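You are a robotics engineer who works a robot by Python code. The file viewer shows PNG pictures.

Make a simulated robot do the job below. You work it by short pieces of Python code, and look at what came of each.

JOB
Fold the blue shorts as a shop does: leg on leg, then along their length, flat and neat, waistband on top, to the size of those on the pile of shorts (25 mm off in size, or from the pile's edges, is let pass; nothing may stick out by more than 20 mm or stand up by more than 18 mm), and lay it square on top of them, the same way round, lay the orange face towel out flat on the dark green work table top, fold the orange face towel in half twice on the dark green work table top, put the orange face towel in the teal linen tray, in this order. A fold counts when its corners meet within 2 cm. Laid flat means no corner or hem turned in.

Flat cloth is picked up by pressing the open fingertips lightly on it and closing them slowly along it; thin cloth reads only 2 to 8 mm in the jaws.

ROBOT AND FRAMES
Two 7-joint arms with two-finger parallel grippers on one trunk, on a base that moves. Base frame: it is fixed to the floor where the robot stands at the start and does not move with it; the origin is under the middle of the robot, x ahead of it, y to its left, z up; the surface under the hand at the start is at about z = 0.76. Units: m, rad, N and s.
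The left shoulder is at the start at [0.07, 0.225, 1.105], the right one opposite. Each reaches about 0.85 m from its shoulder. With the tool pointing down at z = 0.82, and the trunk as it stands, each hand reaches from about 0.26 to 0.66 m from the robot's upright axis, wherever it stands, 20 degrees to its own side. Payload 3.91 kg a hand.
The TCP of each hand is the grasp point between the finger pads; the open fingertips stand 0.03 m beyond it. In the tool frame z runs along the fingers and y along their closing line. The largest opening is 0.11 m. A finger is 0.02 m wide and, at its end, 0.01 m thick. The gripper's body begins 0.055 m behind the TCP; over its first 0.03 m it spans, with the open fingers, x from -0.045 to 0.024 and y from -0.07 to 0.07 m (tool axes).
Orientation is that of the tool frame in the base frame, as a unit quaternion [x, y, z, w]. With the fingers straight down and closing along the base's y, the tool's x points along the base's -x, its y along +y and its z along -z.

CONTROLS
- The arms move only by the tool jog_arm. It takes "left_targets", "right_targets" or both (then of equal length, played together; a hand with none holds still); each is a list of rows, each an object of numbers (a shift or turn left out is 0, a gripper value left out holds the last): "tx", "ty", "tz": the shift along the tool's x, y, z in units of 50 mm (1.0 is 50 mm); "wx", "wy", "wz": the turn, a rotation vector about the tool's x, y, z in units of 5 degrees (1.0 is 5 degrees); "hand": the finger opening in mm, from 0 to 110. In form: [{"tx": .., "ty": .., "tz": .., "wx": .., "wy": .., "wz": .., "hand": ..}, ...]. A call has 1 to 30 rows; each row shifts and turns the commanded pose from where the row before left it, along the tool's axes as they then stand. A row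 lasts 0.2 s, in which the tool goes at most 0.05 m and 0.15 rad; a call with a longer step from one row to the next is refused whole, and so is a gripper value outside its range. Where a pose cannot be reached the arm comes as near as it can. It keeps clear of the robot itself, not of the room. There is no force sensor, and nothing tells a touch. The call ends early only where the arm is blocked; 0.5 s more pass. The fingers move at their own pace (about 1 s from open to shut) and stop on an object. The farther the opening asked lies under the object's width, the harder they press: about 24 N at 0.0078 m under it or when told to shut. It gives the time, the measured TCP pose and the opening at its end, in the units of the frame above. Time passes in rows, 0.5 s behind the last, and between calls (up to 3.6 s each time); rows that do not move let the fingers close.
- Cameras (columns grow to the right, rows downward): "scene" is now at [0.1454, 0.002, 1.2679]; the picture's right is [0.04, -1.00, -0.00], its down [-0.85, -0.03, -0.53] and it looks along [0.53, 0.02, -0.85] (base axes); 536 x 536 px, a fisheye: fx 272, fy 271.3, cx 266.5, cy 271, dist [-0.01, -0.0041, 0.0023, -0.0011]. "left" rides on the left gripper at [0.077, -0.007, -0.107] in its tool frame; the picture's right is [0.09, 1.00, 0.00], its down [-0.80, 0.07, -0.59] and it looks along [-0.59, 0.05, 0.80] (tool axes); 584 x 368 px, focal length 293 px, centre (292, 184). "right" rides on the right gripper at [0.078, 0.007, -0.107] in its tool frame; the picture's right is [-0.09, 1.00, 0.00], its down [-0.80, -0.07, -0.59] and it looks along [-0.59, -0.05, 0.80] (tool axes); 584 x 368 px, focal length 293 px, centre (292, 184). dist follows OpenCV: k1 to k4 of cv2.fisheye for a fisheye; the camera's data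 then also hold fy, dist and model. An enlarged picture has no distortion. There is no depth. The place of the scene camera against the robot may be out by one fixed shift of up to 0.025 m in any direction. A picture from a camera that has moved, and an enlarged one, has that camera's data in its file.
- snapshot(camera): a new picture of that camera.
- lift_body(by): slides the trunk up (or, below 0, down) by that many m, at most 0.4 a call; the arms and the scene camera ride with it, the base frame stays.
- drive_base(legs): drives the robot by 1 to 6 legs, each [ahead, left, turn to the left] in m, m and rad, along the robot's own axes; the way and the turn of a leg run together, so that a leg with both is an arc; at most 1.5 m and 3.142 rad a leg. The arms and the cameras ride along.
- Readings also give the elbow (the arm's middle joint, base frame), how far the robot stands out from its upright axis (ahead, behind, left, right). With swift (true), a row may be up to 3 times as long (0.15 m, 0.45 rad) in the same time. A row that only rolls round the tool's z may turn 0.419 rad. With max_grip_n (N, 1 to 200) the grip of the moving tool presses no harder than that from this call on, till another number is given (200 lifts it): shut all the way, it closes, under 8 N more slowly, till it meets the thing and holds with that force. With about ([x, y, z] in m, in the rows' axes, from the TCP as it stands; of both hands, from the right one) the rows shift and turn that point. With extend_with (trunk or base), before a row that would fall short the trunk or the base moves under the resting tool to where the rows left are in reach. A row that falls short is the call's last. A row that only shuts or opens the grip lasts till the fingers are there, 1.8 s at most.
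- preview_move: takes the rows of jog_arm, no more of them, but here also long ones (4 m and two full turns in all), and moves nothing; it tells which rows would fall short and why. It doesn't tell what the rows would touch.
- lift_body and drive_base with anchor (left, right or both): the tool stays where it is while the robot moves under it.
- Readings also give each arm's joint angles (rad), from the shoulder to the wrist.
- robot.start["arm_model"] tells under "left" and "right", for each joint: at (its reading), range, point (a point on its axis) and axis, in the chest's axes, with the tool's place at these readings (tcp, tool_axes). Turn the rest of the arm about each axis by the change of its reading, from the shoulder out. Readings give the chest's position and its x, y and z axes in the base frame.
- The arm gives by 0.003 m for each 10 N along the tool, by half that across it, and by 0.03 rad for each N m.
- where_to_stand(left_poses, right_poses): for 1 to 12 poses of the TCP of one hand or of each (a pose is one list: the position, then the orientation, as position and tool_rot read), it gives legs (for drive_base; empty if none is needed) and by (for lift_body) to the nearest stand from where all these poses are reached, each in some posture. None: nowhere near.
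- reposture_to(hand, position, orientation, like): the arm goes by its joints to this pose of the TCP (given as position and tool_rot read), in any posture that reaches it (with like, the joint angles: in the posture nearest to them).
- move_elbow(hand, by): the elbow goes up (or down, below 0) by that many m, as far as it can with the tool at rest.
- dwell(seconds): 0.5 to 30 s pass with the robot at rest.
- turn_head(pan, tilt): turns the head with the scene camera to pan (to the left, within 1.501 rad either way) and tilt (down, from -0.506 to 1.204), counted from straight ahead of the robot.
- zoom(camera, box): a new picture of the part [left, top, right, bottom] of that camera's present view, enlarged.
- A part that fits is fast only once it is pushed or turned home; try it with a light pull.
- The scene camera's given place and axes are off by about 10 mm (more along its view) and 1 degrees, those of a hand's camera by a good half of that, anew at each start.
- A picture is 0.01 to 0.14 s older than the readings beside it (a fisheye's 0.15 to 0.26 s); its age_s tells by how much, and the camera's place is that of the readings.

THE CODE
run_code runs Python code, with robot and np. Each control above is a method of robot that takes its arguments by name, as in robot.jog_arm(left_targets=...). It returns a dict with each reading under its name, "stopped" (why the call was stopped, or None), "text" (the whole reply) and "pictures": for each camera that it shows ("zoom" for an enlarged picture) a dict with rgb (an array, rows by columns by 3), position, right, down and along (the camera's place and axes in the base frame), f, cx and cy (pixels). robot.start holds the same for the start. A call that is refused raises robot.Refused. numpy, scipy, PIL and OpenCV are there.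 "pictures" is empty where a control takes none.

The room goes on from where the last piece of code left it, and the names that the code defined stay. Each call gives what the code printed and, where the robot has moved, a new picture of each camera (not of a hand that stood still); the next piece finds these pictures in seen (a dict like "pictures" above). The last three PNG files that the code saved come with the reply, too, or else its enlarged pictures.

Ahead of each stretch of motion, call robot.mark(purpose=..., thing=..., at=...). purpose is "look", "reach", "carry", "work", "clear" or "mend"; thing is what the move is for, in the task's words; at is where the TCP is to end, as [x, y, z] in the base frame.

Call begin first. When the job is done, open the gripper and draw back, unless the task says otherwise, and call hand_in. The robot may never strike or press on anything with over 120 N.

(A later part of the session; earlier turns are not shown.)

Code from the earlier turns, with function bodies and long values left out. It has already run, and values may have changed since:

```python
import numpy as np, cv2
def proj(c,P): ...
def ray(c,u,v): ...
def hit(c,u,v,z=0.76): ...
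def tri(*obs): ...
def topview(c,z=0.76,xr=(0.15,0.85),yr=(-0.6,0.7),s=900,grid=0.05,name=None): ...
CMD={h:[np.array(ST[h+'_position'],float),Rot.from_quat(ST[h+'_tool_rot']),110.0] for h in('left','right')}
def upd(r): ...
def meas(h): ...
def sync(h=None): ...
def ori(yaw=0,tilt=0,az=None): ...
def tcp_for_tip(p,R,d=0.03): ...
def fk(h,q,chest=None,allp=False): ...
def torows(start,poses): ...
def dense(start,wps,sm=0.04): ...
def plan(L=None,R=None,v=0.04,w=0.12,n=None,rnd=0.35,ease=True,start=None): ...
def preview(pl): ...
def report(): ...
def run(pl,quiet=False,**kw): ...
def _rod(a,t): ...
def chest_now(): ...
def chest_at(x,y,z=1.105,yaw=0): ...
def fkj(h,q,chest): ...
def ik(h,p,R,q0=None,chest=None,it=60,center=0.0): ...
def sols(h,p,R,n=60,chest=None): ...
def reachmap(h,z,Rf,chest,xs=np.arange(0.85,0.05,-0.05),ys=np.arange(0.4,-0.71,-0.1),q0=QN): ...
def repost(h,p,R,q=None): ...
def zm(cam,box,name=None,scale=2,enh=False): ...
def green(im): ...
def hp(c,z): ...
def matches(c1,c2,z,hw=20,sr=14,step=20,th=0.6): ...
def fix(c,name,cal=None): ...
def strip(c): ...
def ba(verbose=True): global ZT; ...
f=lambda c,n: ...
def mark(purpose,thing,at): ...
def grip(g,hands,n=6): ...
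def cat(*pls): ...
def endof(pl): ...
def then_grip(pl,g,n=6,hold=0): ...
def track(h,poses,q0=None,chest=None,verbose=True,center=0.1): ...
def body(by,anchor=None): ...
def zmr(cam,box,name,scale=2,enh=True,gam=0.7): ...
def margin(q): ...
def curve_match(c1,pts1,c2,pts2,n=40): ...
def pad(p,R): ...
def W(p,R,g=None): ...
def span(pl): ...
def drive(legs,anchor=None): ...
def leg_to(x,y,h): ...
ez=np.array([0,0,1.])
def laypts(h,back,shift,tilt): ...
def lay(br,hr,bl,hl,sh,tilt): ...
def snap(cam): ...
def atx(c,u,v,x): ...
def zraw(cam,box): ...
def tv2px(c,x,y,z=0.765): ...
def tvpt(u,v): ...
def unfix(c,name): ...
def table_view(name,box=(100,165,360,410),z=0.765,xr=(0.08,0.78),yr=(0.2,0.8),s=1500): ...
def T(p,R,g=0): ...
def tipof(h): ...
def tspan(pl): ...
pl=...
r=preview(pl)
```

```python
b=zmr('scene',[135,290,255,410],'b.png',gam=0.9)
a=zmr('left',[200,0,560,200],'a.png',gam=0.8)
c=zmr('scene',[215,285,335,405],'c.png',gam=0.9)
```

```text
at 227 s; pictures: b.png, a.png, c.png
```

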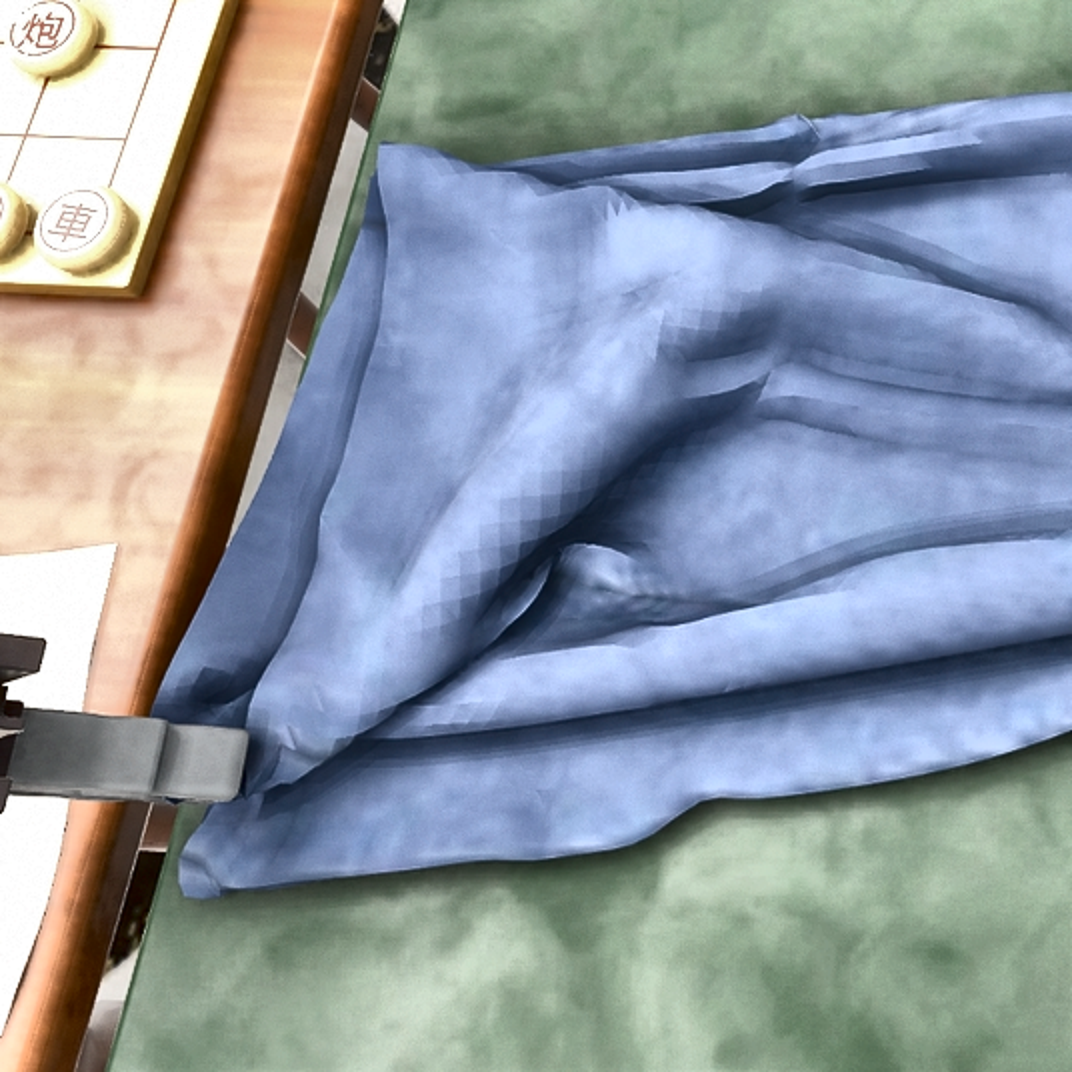

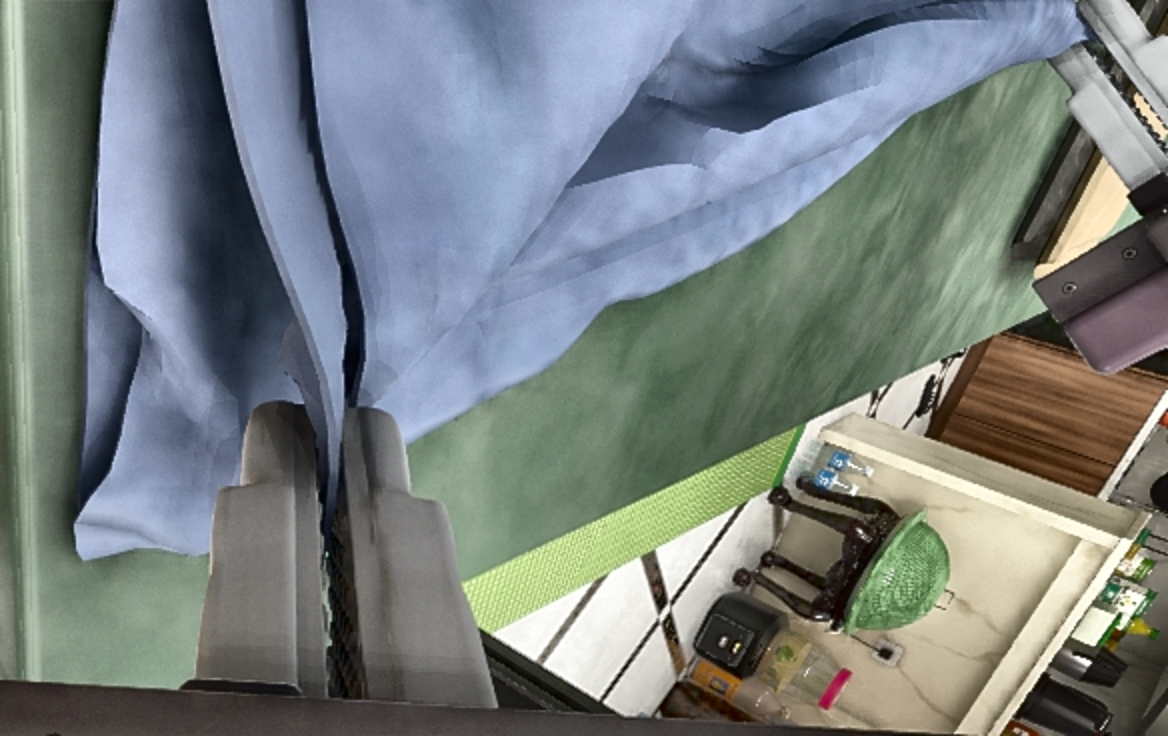

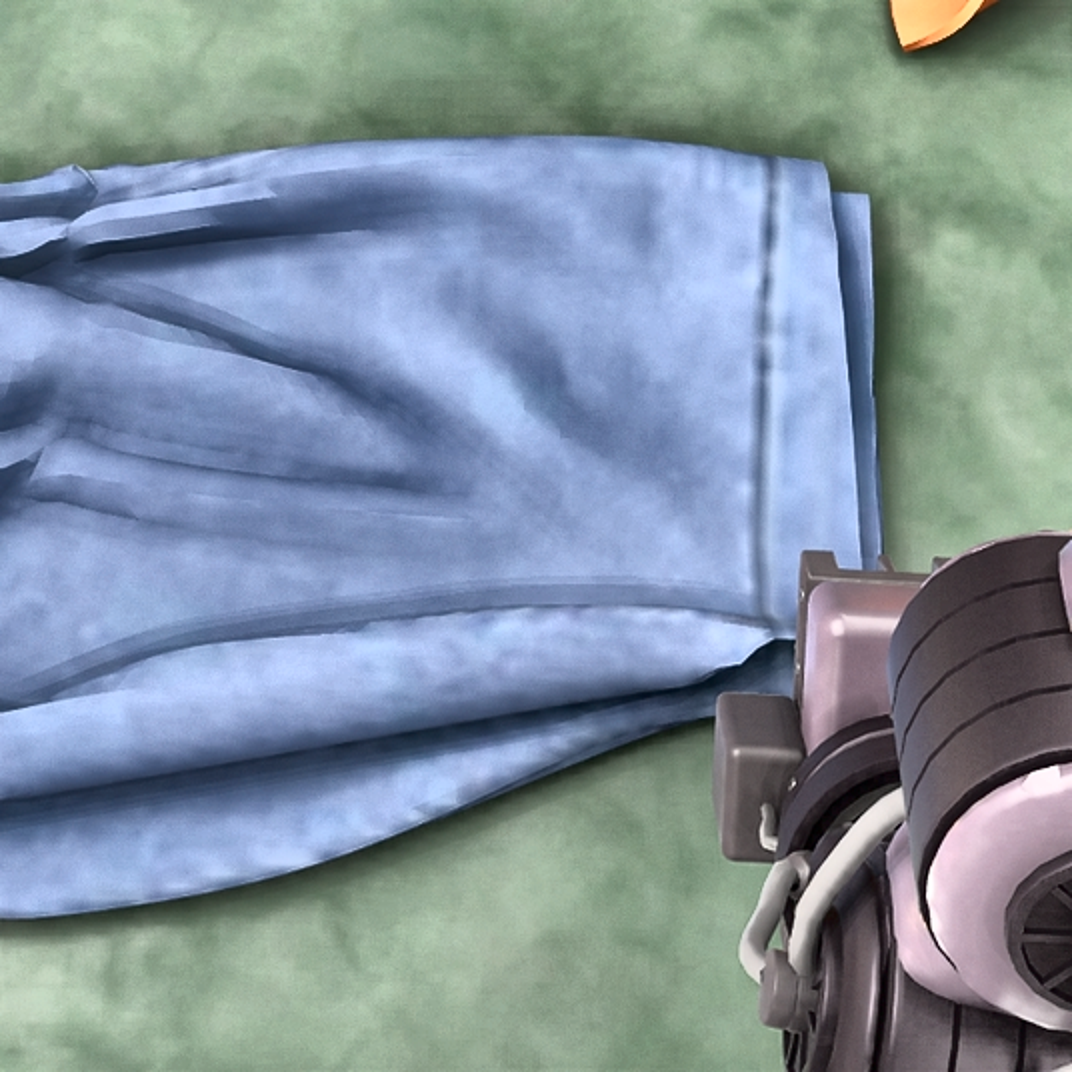

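```python
sync()
pl=plan(L=[T([0.30,0.705,0.91],ori(-150,50,-75)),T([0.445,0.717,1.01],ori(-120,56,-55)),T([0.635,0.726,0.925],ori(-85,55,-40))],
        R=[T([0.38,0.298,0.86],ori(94,30,4)),T([0.47,0.303,0.93],ori(94,24,4)),T([0.598,0.312,0.865],ori(94,16,4))],v=0.035,w=0.12)
print(tspan(pl));r=preview(pl)
if 'every row' in r['text']:
    mark('mend','blue shorts',pl['left'][-1][0]);run(pl);tvc=table_view('a.png',(120,170,350,415),0.765);b=zmr('scene',[120,160,340,300],'b.png',gam=0.9)
```

```text
[0.424 0.422 0.42  0.419 0.418 0.418 0.418 0.418 0.42  0.421 0.421 0.421
 0.42  0.42  0.419 0.42  0.42 ]
17 rows: every row is in reach
left [0.618  0.7385 0.9442] err [ 1.8 -3.3  2. ] rot err 0.2 open 0.0023 q [ 1.19  0.88 -1.74  1.02 -0.17  0.51  0.43]
right [0.5905 0.3094 0.8947] err [ 0.7 -2.   0.9] rot err 0.5 open 0.0029 q [ 1.46  0.27 -2.03  1.09 -0.91 -0.1   0.89]
t 231.3 base [-0.0364, 0.3757, 0.074] chest [-0.0341, 0.3781, 1.3246]
at 232 s; pictures: scene, right, left, a.png, b.png
```

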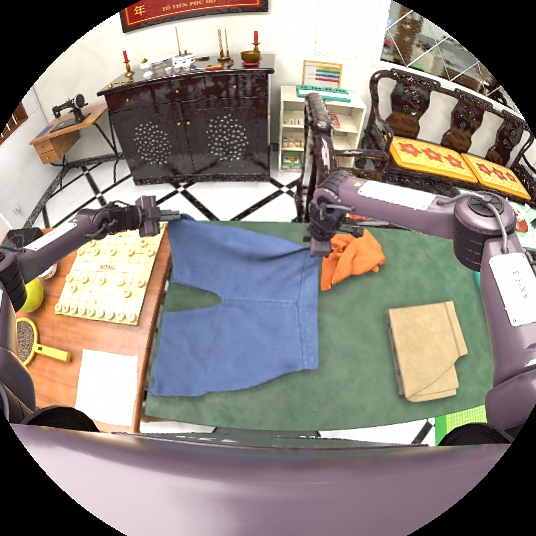

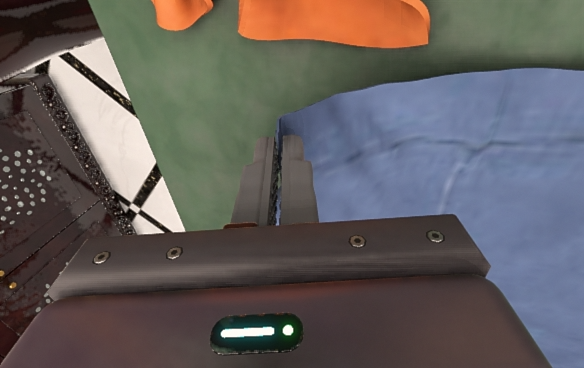

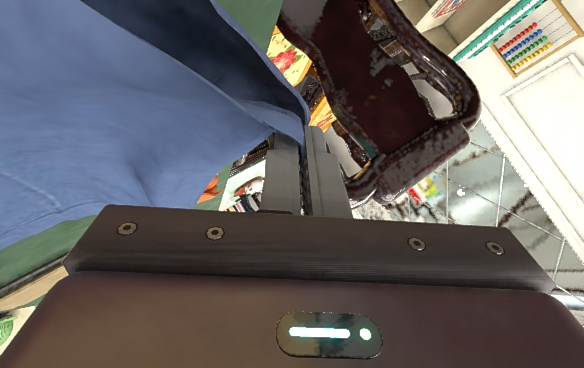

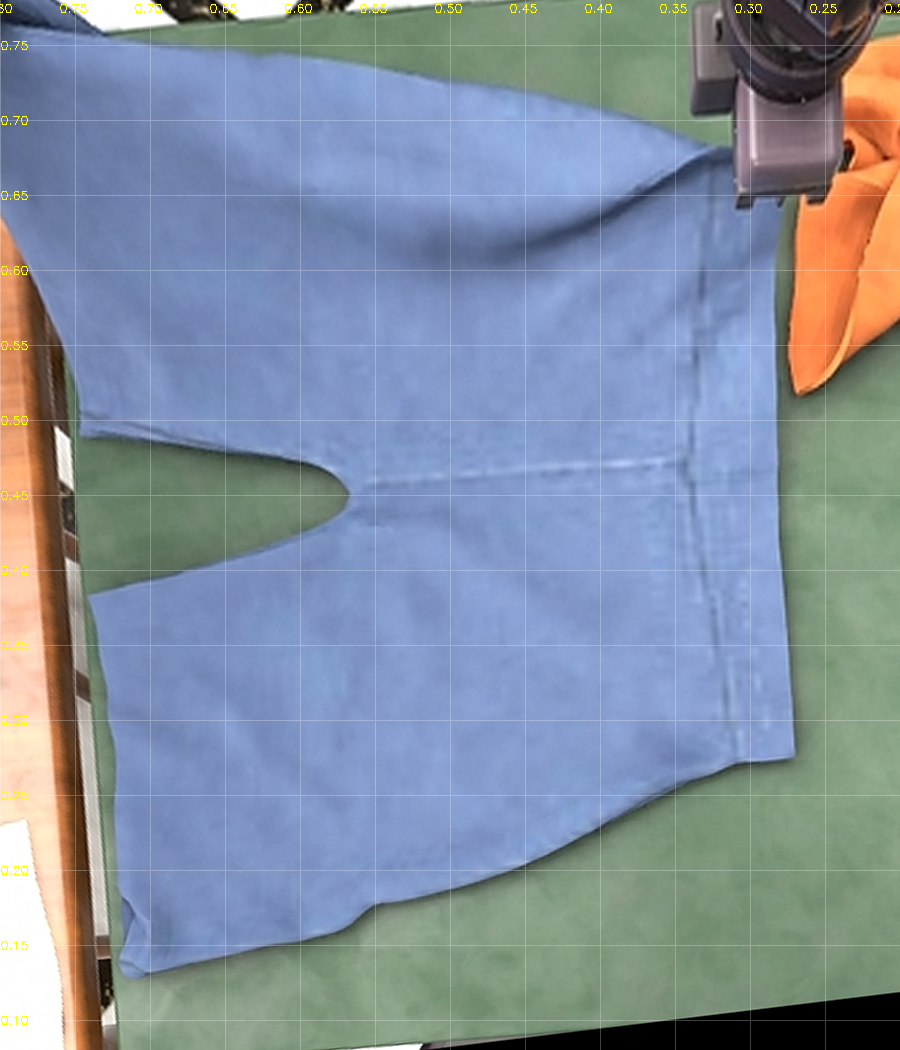

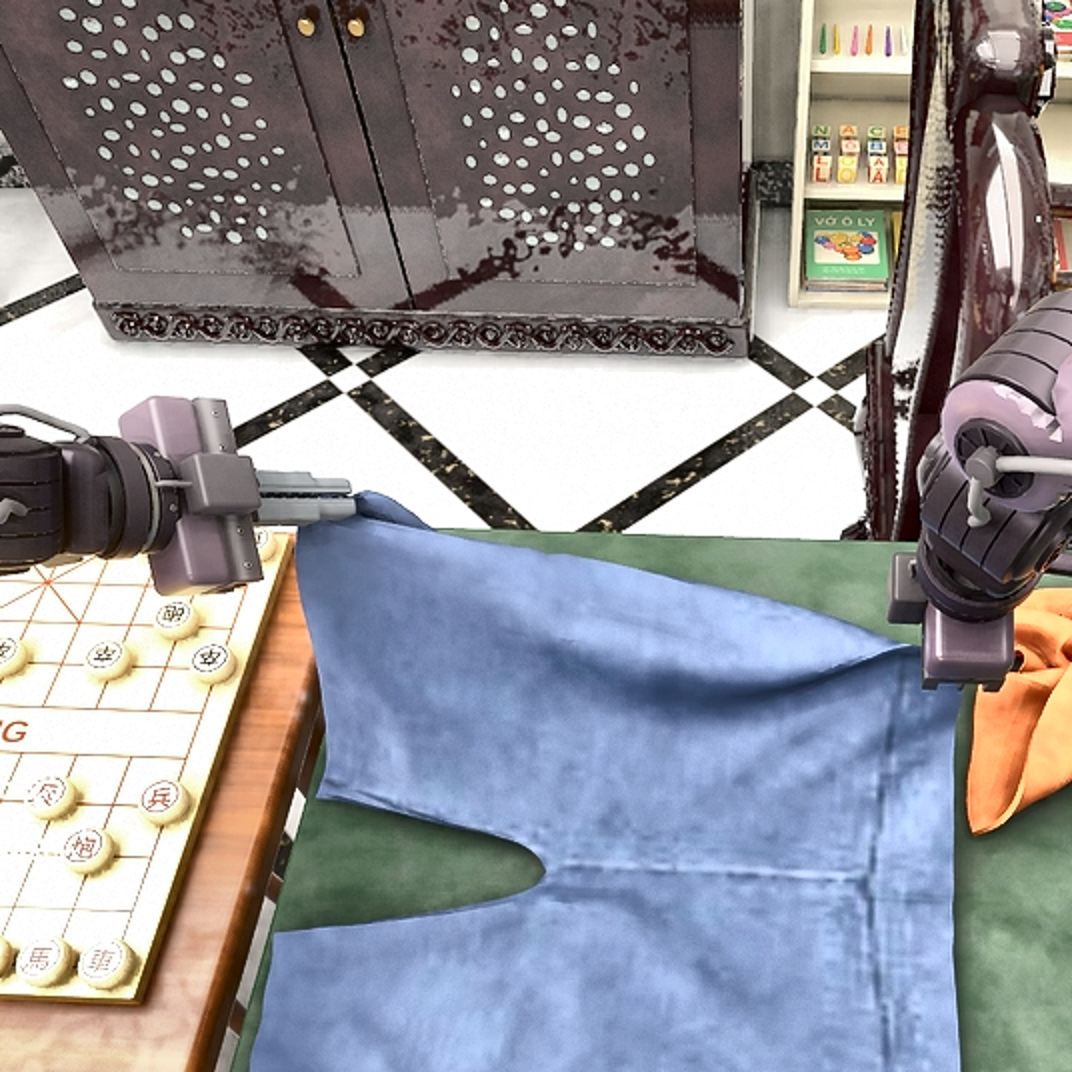

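```python
a=zmr('left',[200,60,340,160],'a.png',gam=0.6);b=zmr('scene',[155,195,215,245],'b.png',gam=0.7)
```

```text
at 232 s; pictures: a.png, b.png
```

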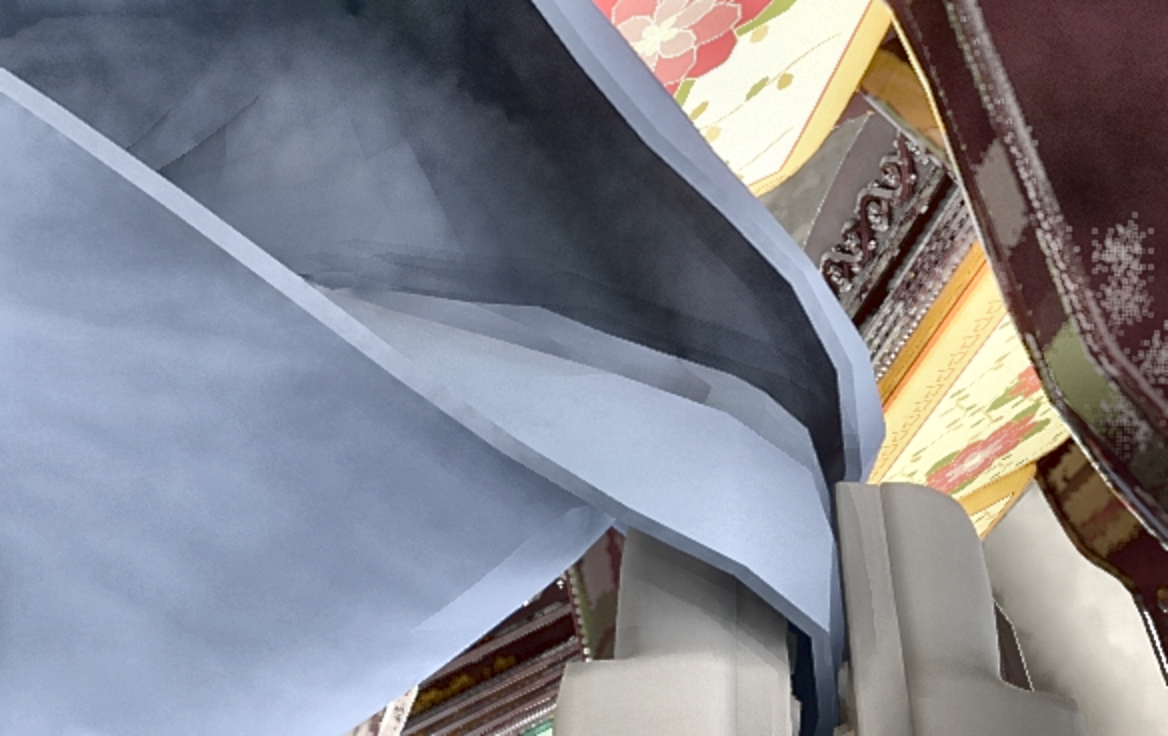

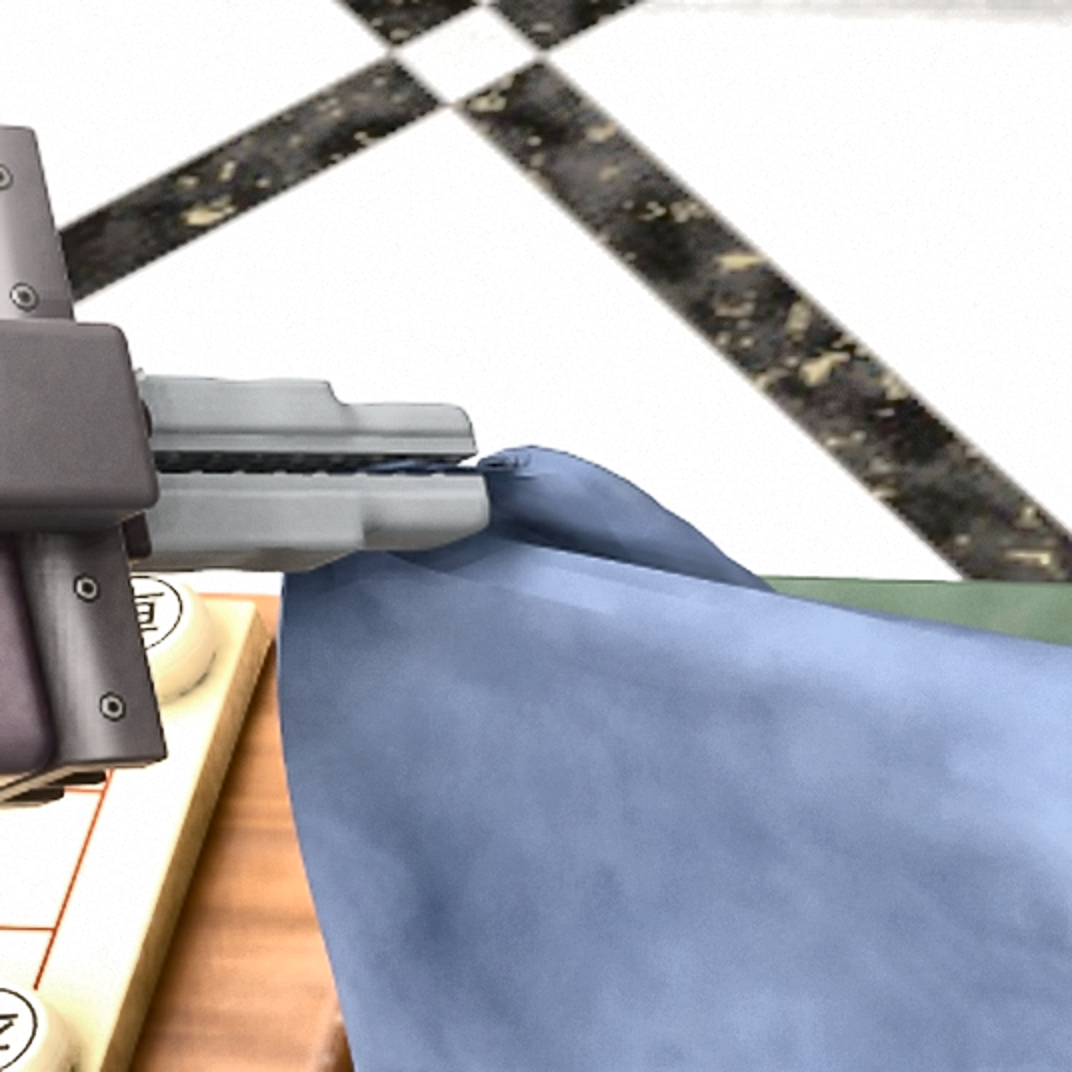

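```python
sync()
pl=plan(L=[T([0.447,0.708,1.015],ori(-145,52,-65)),T([0.35,0.708,0.935],ori(-165,47,-75)),T([0.25,0.704,0.848],ori(-174,44,-80)),T([0.170,0.700,0.792],ori(-175,42,-80))],
        R=[T([0.47,0.312,0.925],ori(94,42,4)),T([0.41,0.302,0.878],ori(94,42,4)),T([0.345,0.296,0.825],ori(94,40,4)),T([0.290,0.292,0.784],ori(94,36,4))],v=0.028,w=0.12)
print(tspan(pl));r=preview(pl)
if 'every row' in r['text']:
    mark('work','blue shorts',pl['left'][-1][0]);run(pl);tvc=table_view('a.png',(120,230,350,425),0.77,xr=(0.08,0.55));b=zmr('scene',[135,290,255,410],'b.png',gam=0.9)
```

```text
[0.418 0.416 0.414 0.412 0.41  0.409 0.408 0.407 0.407 0.408 0.41  0.412
 0.413 0.415 0.416 0.417 0.418 0.42  0.421 0.423 0.424 0.425]
22 rows: every row is in reach
left [0.1667 0.7196 0.8112] err [ 0.2 -0.2 -3.1] rot err 0.4 open 0.0023 q [ 0.94  1.48 -2.12  1.74 -0.21  0.5  -1.38]
right [0.2716 0.2923 0.8083] err [-0.8  1.5  0. ] rot err 0.5 open 0.0029 q [ 1.23  0.33 -2.5   1.97 -0.45 -1.28  1.31]
t 236.9 base [-0.0364, 0.3757, 0.074] chest [-0.0365, 0.3768, 1.3222]
at 237 s; pictures: scene, right, left, a.png, b.png
```

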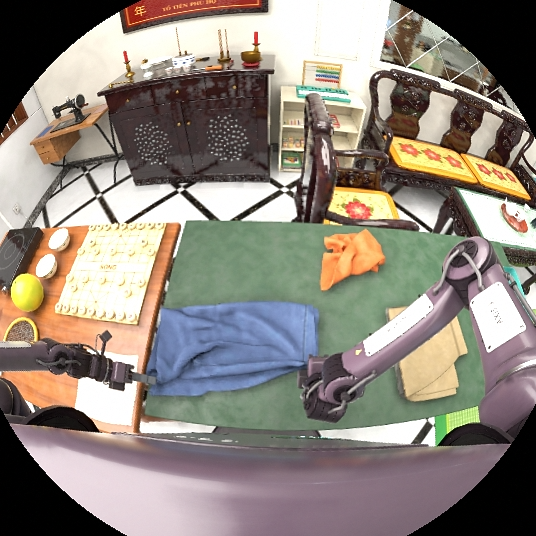

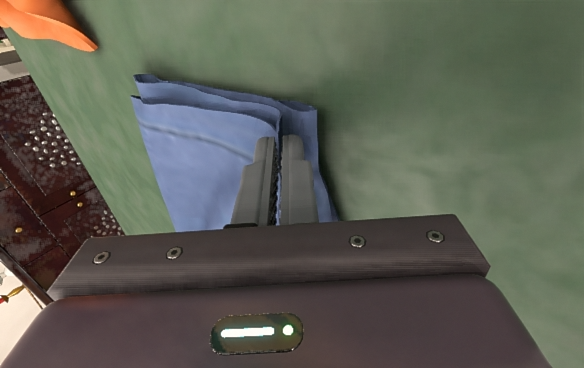

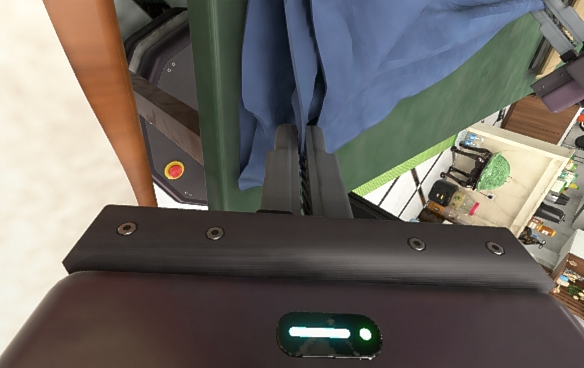

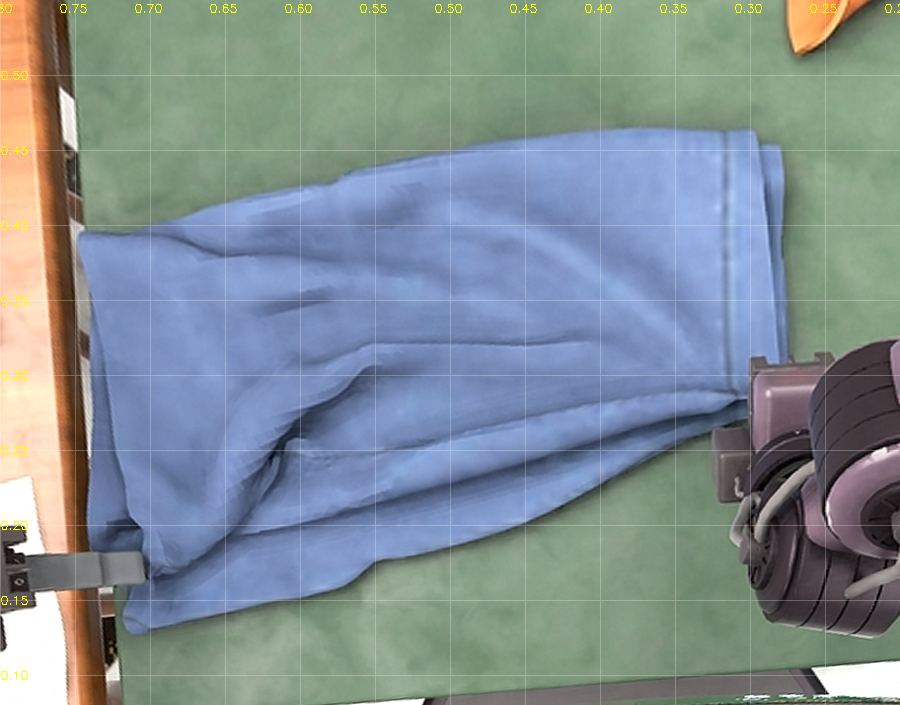

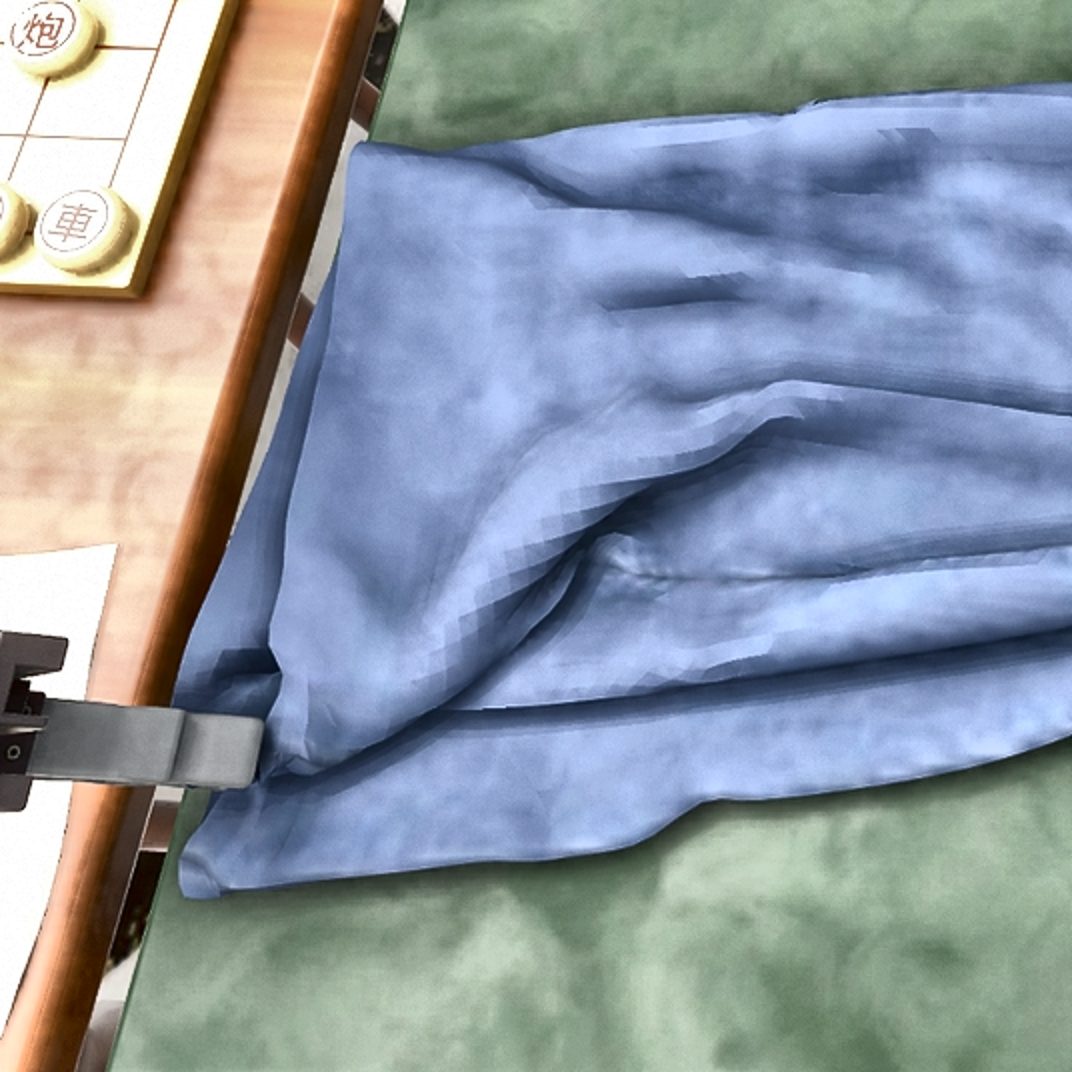

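```python
sync();p,R=CMD['left'][:2]
pl=plan(L=[(p+[-0.006,0.002,-0.008],R,0)],v=0.012,ease=False);pl=then_grip(pl,20,2,1);e=endof(pl)
pl=cat(pl,plan(L=[(e['left'][0]+[0,0.035,0.018],R,30),(e['left'][0]+[0.01,0.03,0.09],ori(-150,30,-70),44),T([0.22,0.63,0.87],ori(-88,8,-30),50)],start=e,v=[0.02,0.035,0.035]))
r=preview(pl)
if 'every row' in r['text']:
    mark('mend','blue shorts',pl['left'][-1][0]);run(pl);tvc=table_view('a.png',(120,230,350,425),0.77,xr=(0.08,0.55));b=zmr('scene',[135,290,255,410],'b.png',gam=0.9);c=zmr('left',[130,0,470,215],'c.png',gam=0.9)
```

```text
21 rows: every row is in reach
left [0.2147 0.6323 0.9009] err [-1.7  0.2  1.2] rot err 0.8 open 0.0501 q [ 1.2   1.33 -1.94  2.34 -0.88 -0.59  0.73]
right [0.2719 0.2921 0.8087] err [ 0.3 -0.2  0.4] rot err 0.0 open 0.0029 q [ 1.23  0.33 -2.49  1.97 -0.46 -1.28  1.31]
t 252.1 base [-0.0364, 0.3757, 0.074] chest [-0.0367, 0.3766, 1.3217]
at 252 s; pictures: scene, left, a.png, b.png, c.png
```

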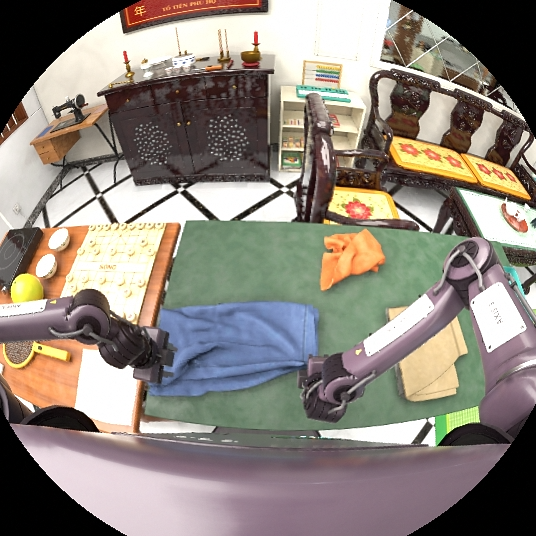

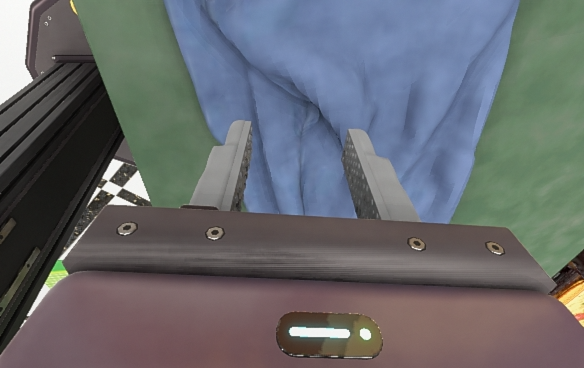

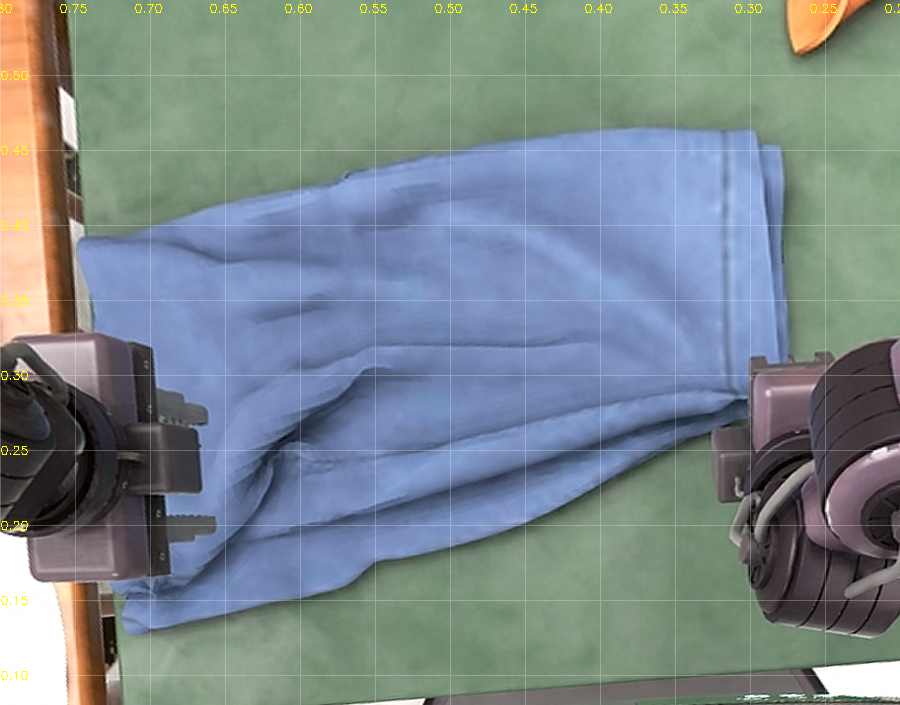

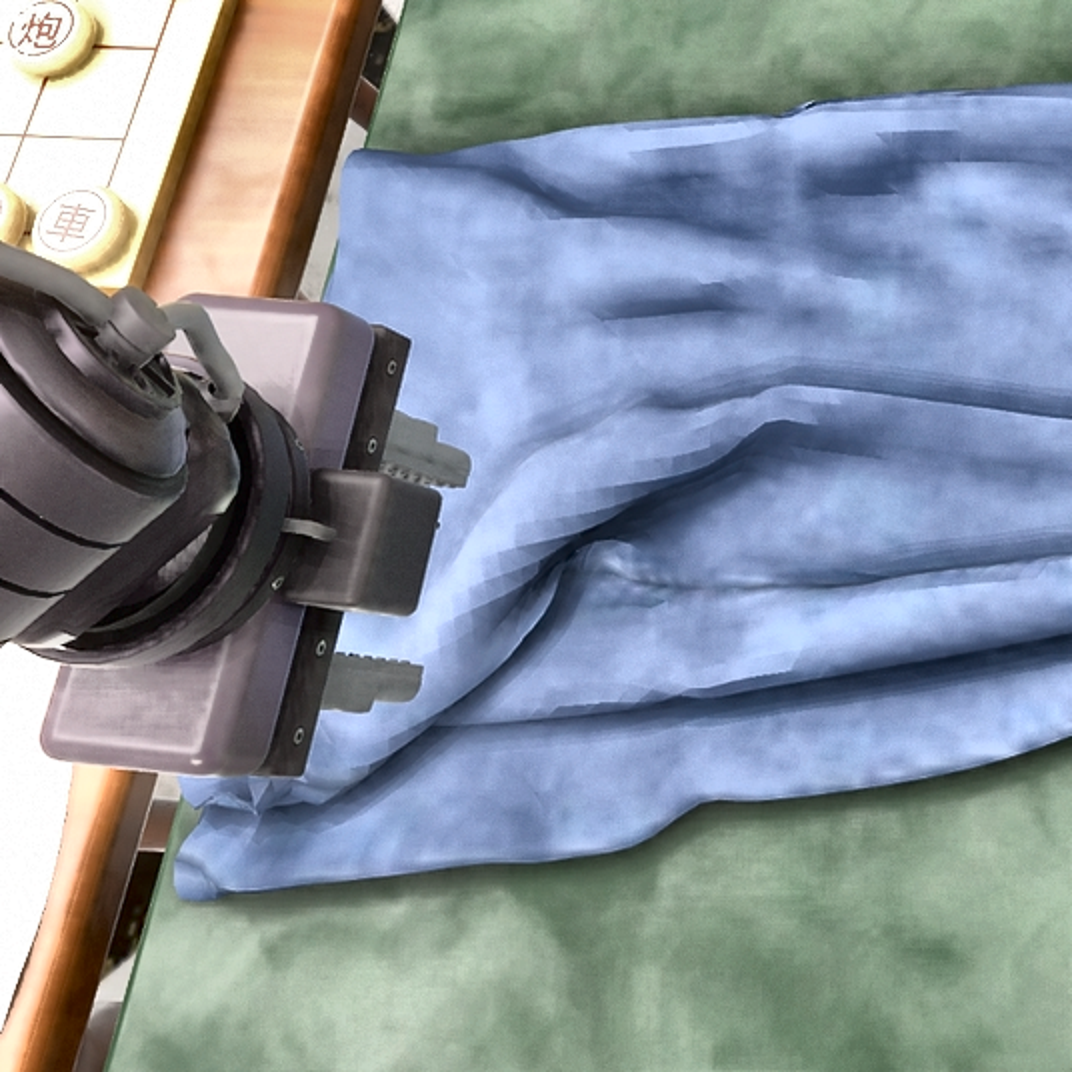

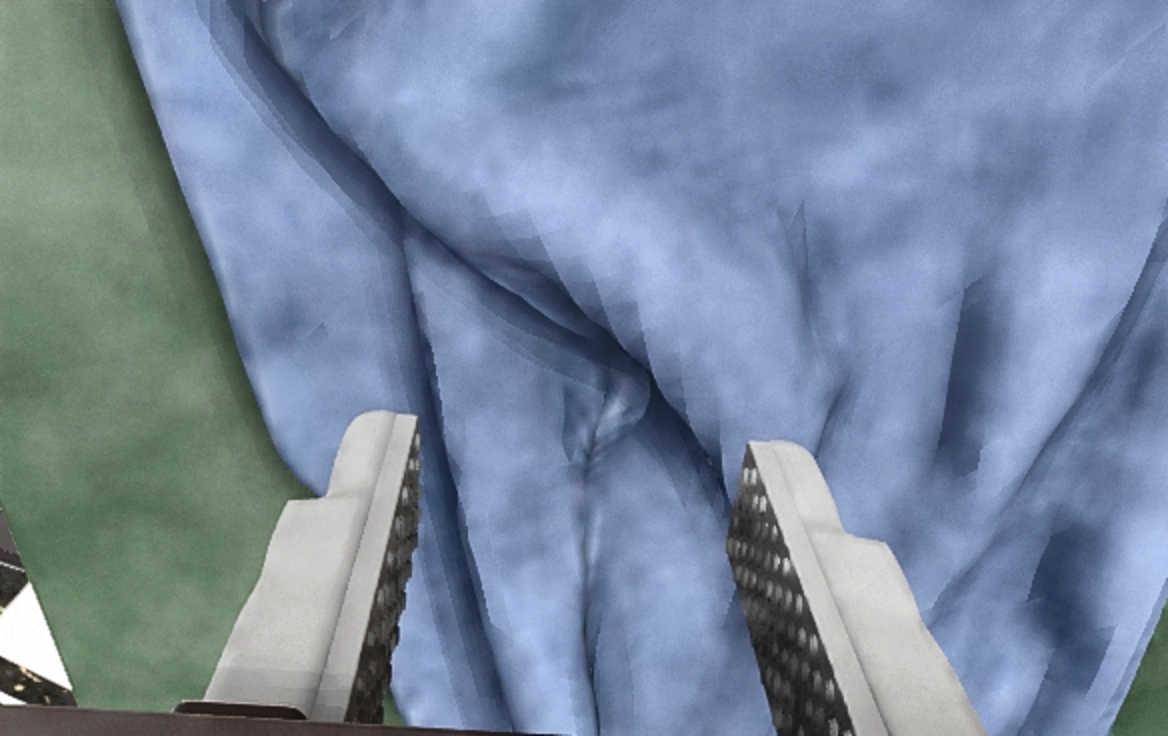

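```python
for n,pc,pb in(('seam',(590,470),(665,592)),('K',(648,395),(606,541)),('cross',(404,210),(435,727)),('Akink',(275,450),(690,803)),('crease',(562,395),(612,605)),('dent',(978,468),(730,292))): print(n,tri((c,*pc),(b,*pb)))
curve_match(c,[(585,560),(590,650),(600,730)],b,[(620,570),(665,592),(780,588),(860,586),(960,565),(1070,553)],15)
curve_match(c,[(430,350),(455,480),(485,620),(510,730)],b,[(435,727),(540,718),(680,698),(860,663),(1070,633)],15)
curve_match(c,[(470,255),(560,320),(700,450)],b,[(435,727),(500,665),(545,610),(570,552),(620,515),(700,470),(775,420)],15)
```

```text
seam (array([0.2409, 0.5773, 0.7782]), array([0.0022, 0.0022]))
K (array([0.2533, 0.6015, 0.7814]), array([0.0008, 0.0008]))
cross (array([0.1896, 0.6425, 0.7798]), array([0.0033, 0.0033]))
Akink (array([0.1676, 0.5606, 0.7487]), array([0.0094, 0.0094]))
crease (array([0.2336, 0.596 , 0.7725]), array([0.0004, 0.0004]))
dent (array([0.3512, 0.5814, 0.7793]), array([0.0031, 0.0031]))
(585, 560) [([0.235, 0.579, 0.821], 0.0001, [630.0, 575.0]), ([0.248, 0.54, 0.768], 0.0008, [780.0, 588.0]), ([0.249, 0.536, 0.763], 0.0006, [791.0, 588.0]), ([0.251, 0.532, 0.757], 0.0004, [809.0, 587.0]), ([0.253, 0.525, 0.748], 0.0001, [831.0, 587.0]), ([0.255, 0.522, 0.744], 0.0, [843.0, 586.0])]
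(590, 650) [([0.232, 0.575, 0.848], 0.0005, [620.0, 570.0]), ([0.234, 0.557, 0.827], 0.0033, [690.0, 591.0]), ([0.24, 0.542, 0.81], 0.0027, [747.0, 589.0]), ([0.243, 0.533, 0.801], 0.0024, [780.0, 588.0]), ([0.244, 0.531, 0.799], 0.0023, [786.0, 588.0]), ([0.245, 0.528, 0.795], 0.0022, [797.0, 588.0]), ([0.246, 0.525, 0.792], 0.0021, [809.0, 587.0]), ([0.247, 0.522, 0.788], 0.002, [820.0, 587.0]), ([0.249, 0.517, 0.783], 0.0018, [837.0, 587.0]), ([0.25, 0.514, 0.779], 0.0017, [849.0, 586.0]), ([0.251, 0.51, 0.775], 0.0016, [860.0, 586.0]), ([0.256, 0.5, 0.764], 0.0001, [896.0, 578.0])]
(600, 730) [([0.23, 0.57, 0.866], 0.0021, [620.0, 570.0]), ([0.232, 0.552, 0.849], 0.005, [690.0, 591.0]), ([0.234, 0.548, 0.845], 0.0049, [706.0, 591.0]), ([0.236, 0.541, 0.839], 0.0047, [731.0, 590.0]), ([0.237, 0.537, 0.835], 0.0046, [747.0, 589.0]), ([0.24, 0.53, 0.829], 0.0044, [772.0, 588.0]), ([0.241, 0.526, 0.825], 0.0043, [786.0, 588.0]), ([0.242, 0.522, 0.82], 0.0042, [803.0, 587.0]), ([0.244, 0.517, 0.816], 0.0041, [820.0, 587.0]), ([0.245, 0.514, 0.813], 0.004, [831.0, 587.0]), ([0.246, 0.509, 0.808], 0.0039, [849.0, 586.0]), ([0.26, 0.476, 0.778], 0.0001, [960.0, 565.0])]
(430, 350) [([0.197, 0.609, 0.777], 0.003, [540.0, 718.0]), ([0.201, 0.599, 0.756], 0.0001, [590.0, 711.0])]
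(455, 480) [([0.208, 0.566, 0.767], 0.0006, [680.0, 698.0]), ([0.209, 0.563, 0.762], 0.0001, [693.0, 696.0])]
(485, 620) [([0.219, 0.522, 0.775], 0.0001, [809.0, 673.0])]
(510, 730) [([0.223, 0.501, 0.8], 0.0026, [860.0, 663.0]), ([0.228, 0.484, 0.784], 0.0003, [920.0, 654.0])]
(470, 255) [([0.208, 0.63, 0.772], 0.0004, [495.0, 669.0])]
(560, 320) [([0.229, 0.618, 0.776], 0.0012, [545.0, 610.0]), ([0.231, 0.618, 0.776], 0.0002, [549.0, 602.0])]
(700, 450) [([0.262, 0.595, 0.797], 0.0033, [620.0, 515.0]), ([0.271, 0.586, 0.782], 0.0001, [660.0, 492.0])]
at 252 s; pictures: none, as the robot has not moved
```

```python
sync();R=ori(-84,0,0);p=tcp_for_tip([0.2435,0.579,0.7715],R)
pl=plan(L=[(p+ez*0.03,R,32),(p,R,32)],v=[0.03,0.012]);r=preview(pl)
if 'every row' in r['text']:
    mark('mend','blue shorts',p);run(then_grip(pl,0,6,1))
    sync();run(plan(L=[(CMD['left'][0]+[-0.012,0,0.025],R,0)],v=0.015))
    b=zmr('scene',[135,290,255,410],'b.png',gam=0.9);c=zmr('left',[130,0,470,215],'c.png',gam=0.9)
```

```text
7 rows: every row is in reach
left [0.2433 0.5805 0.8015] err [-0.2  1.5  0. ] rot err 0.4 open 0.0021 q [ 1.04  0.84 -1.92  1.91 -0.94 -0.56  0.98]
right [0.2719 0.2918 0.8086] err [ 0.  -0.3 -0.1] rot err 0.0 open 0.0029 q [ 1.23  0.33 -2.49  1.97 -0.46 -1.28  1.31]
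t 257.0 base [-0.0364, 0.3757, 0.074] chest [-0.035, 0.3768, 1.3223]
left [0.2302 0.5794 0.8272] err [-1.1 -1.1  0.7] rot err 0.3 open 0.0021 q [ 1.08  0.87 -1.92  2.01 -1.01 -0.58  1.05]
right [0.2717 0.2918 0.8085] err [-0.2  0.  -0.1] rot err 0.0 open 0.0029 q [ 1.23  0.32 -2.5   1.97 -0.45 -1.28  1.31]
t 258.0 base [-0.0364, 0.3757, 0.074] chest [-0.0348, 0.3763, 1.3236]
at 258 s; pictures: scene, left, b.png, c.png
```

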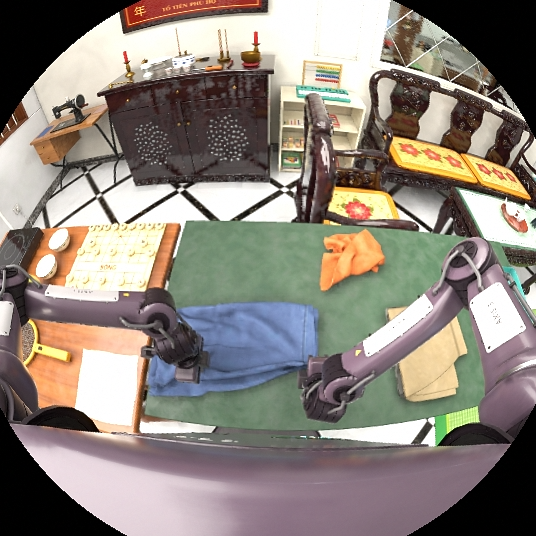

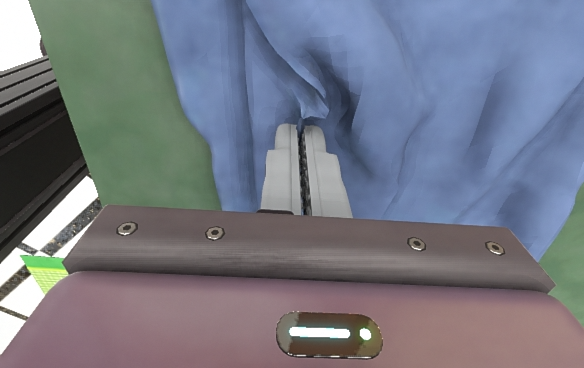

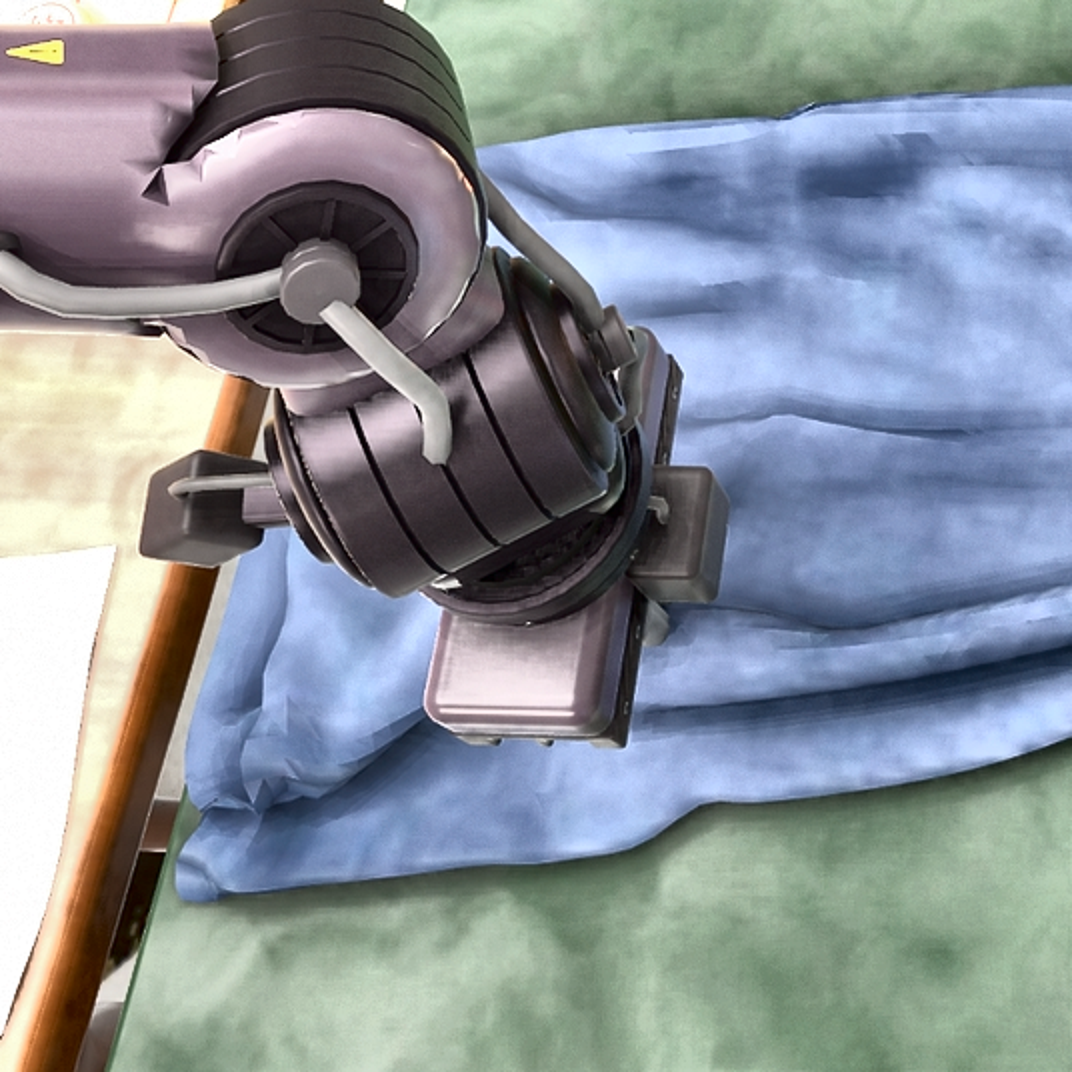

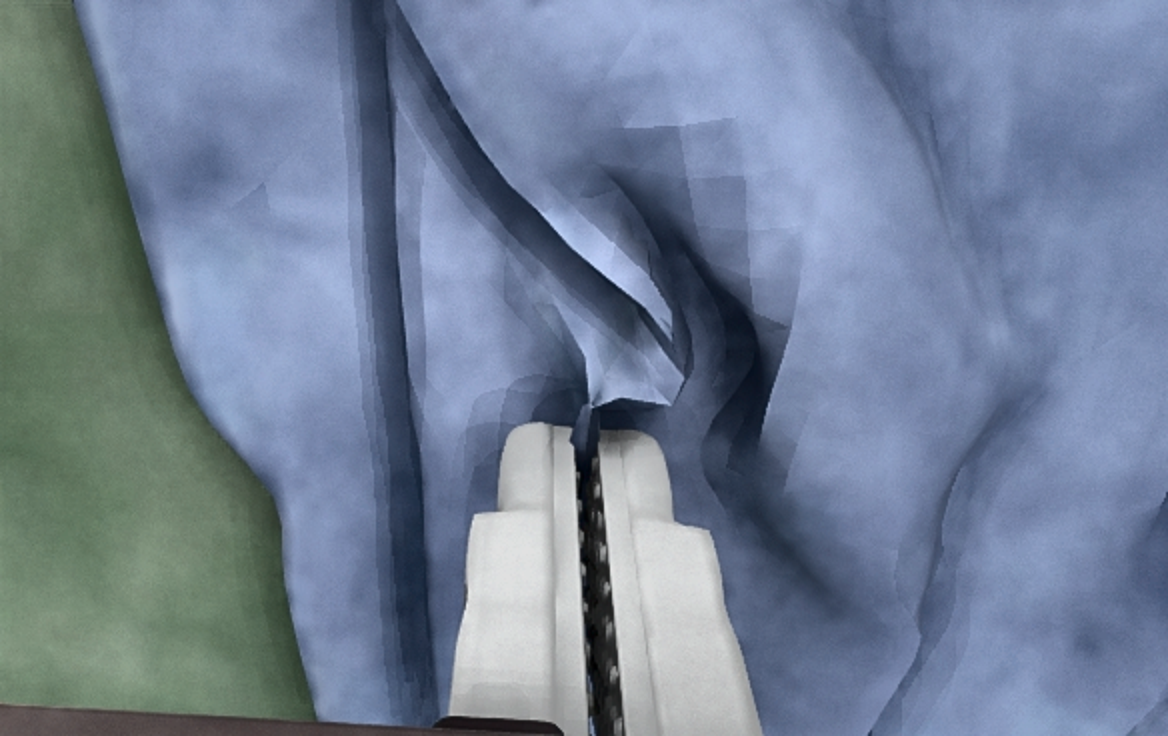

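```python
sync()
pl=plan(L=[T([0.195,0.580,0.803],ori(-84,14,0)),T([0.166,0.580,0.782],ori(-84,26,0))],v=0.015);r=preview(pl)
if 'every row' in r['text']:
    mark('mend','blue shorts',pl['left'][-1][0]);run(pl)
    tvc=table_view('a.png',(120,230,350,425),0.77,xr=(0.08,0.55));b=zmr('scene',[135,290,255,410],'b.png',gam=0.9);c=zmr('left',[130,0,470,215],'c.png',gam=0.9)
```

```text
7 rows: every row is in reach
left [0.1544 0.5795 0.8096] err [ 1.6 -0.5  0.6] rot err 0.2 open 0.0021 q [ 0.89  0.89 -2.57  2.13  0.84 -1.04 -0.13]
right [0.2714 0.2922 0.8088] err [-0.3  0.4  0.3] rot err 0.2 open 0.0029 q [ 1.23  0.33 -2.5   1.97 -0.45 -1.28  1.31]
t 259.9 base [-0.0364, 0.3757, 0.074] chest [-0.036, 0.3752, 1.3223]
at 260 s; pictures: scene, left, a.png, b.png, c.png
```

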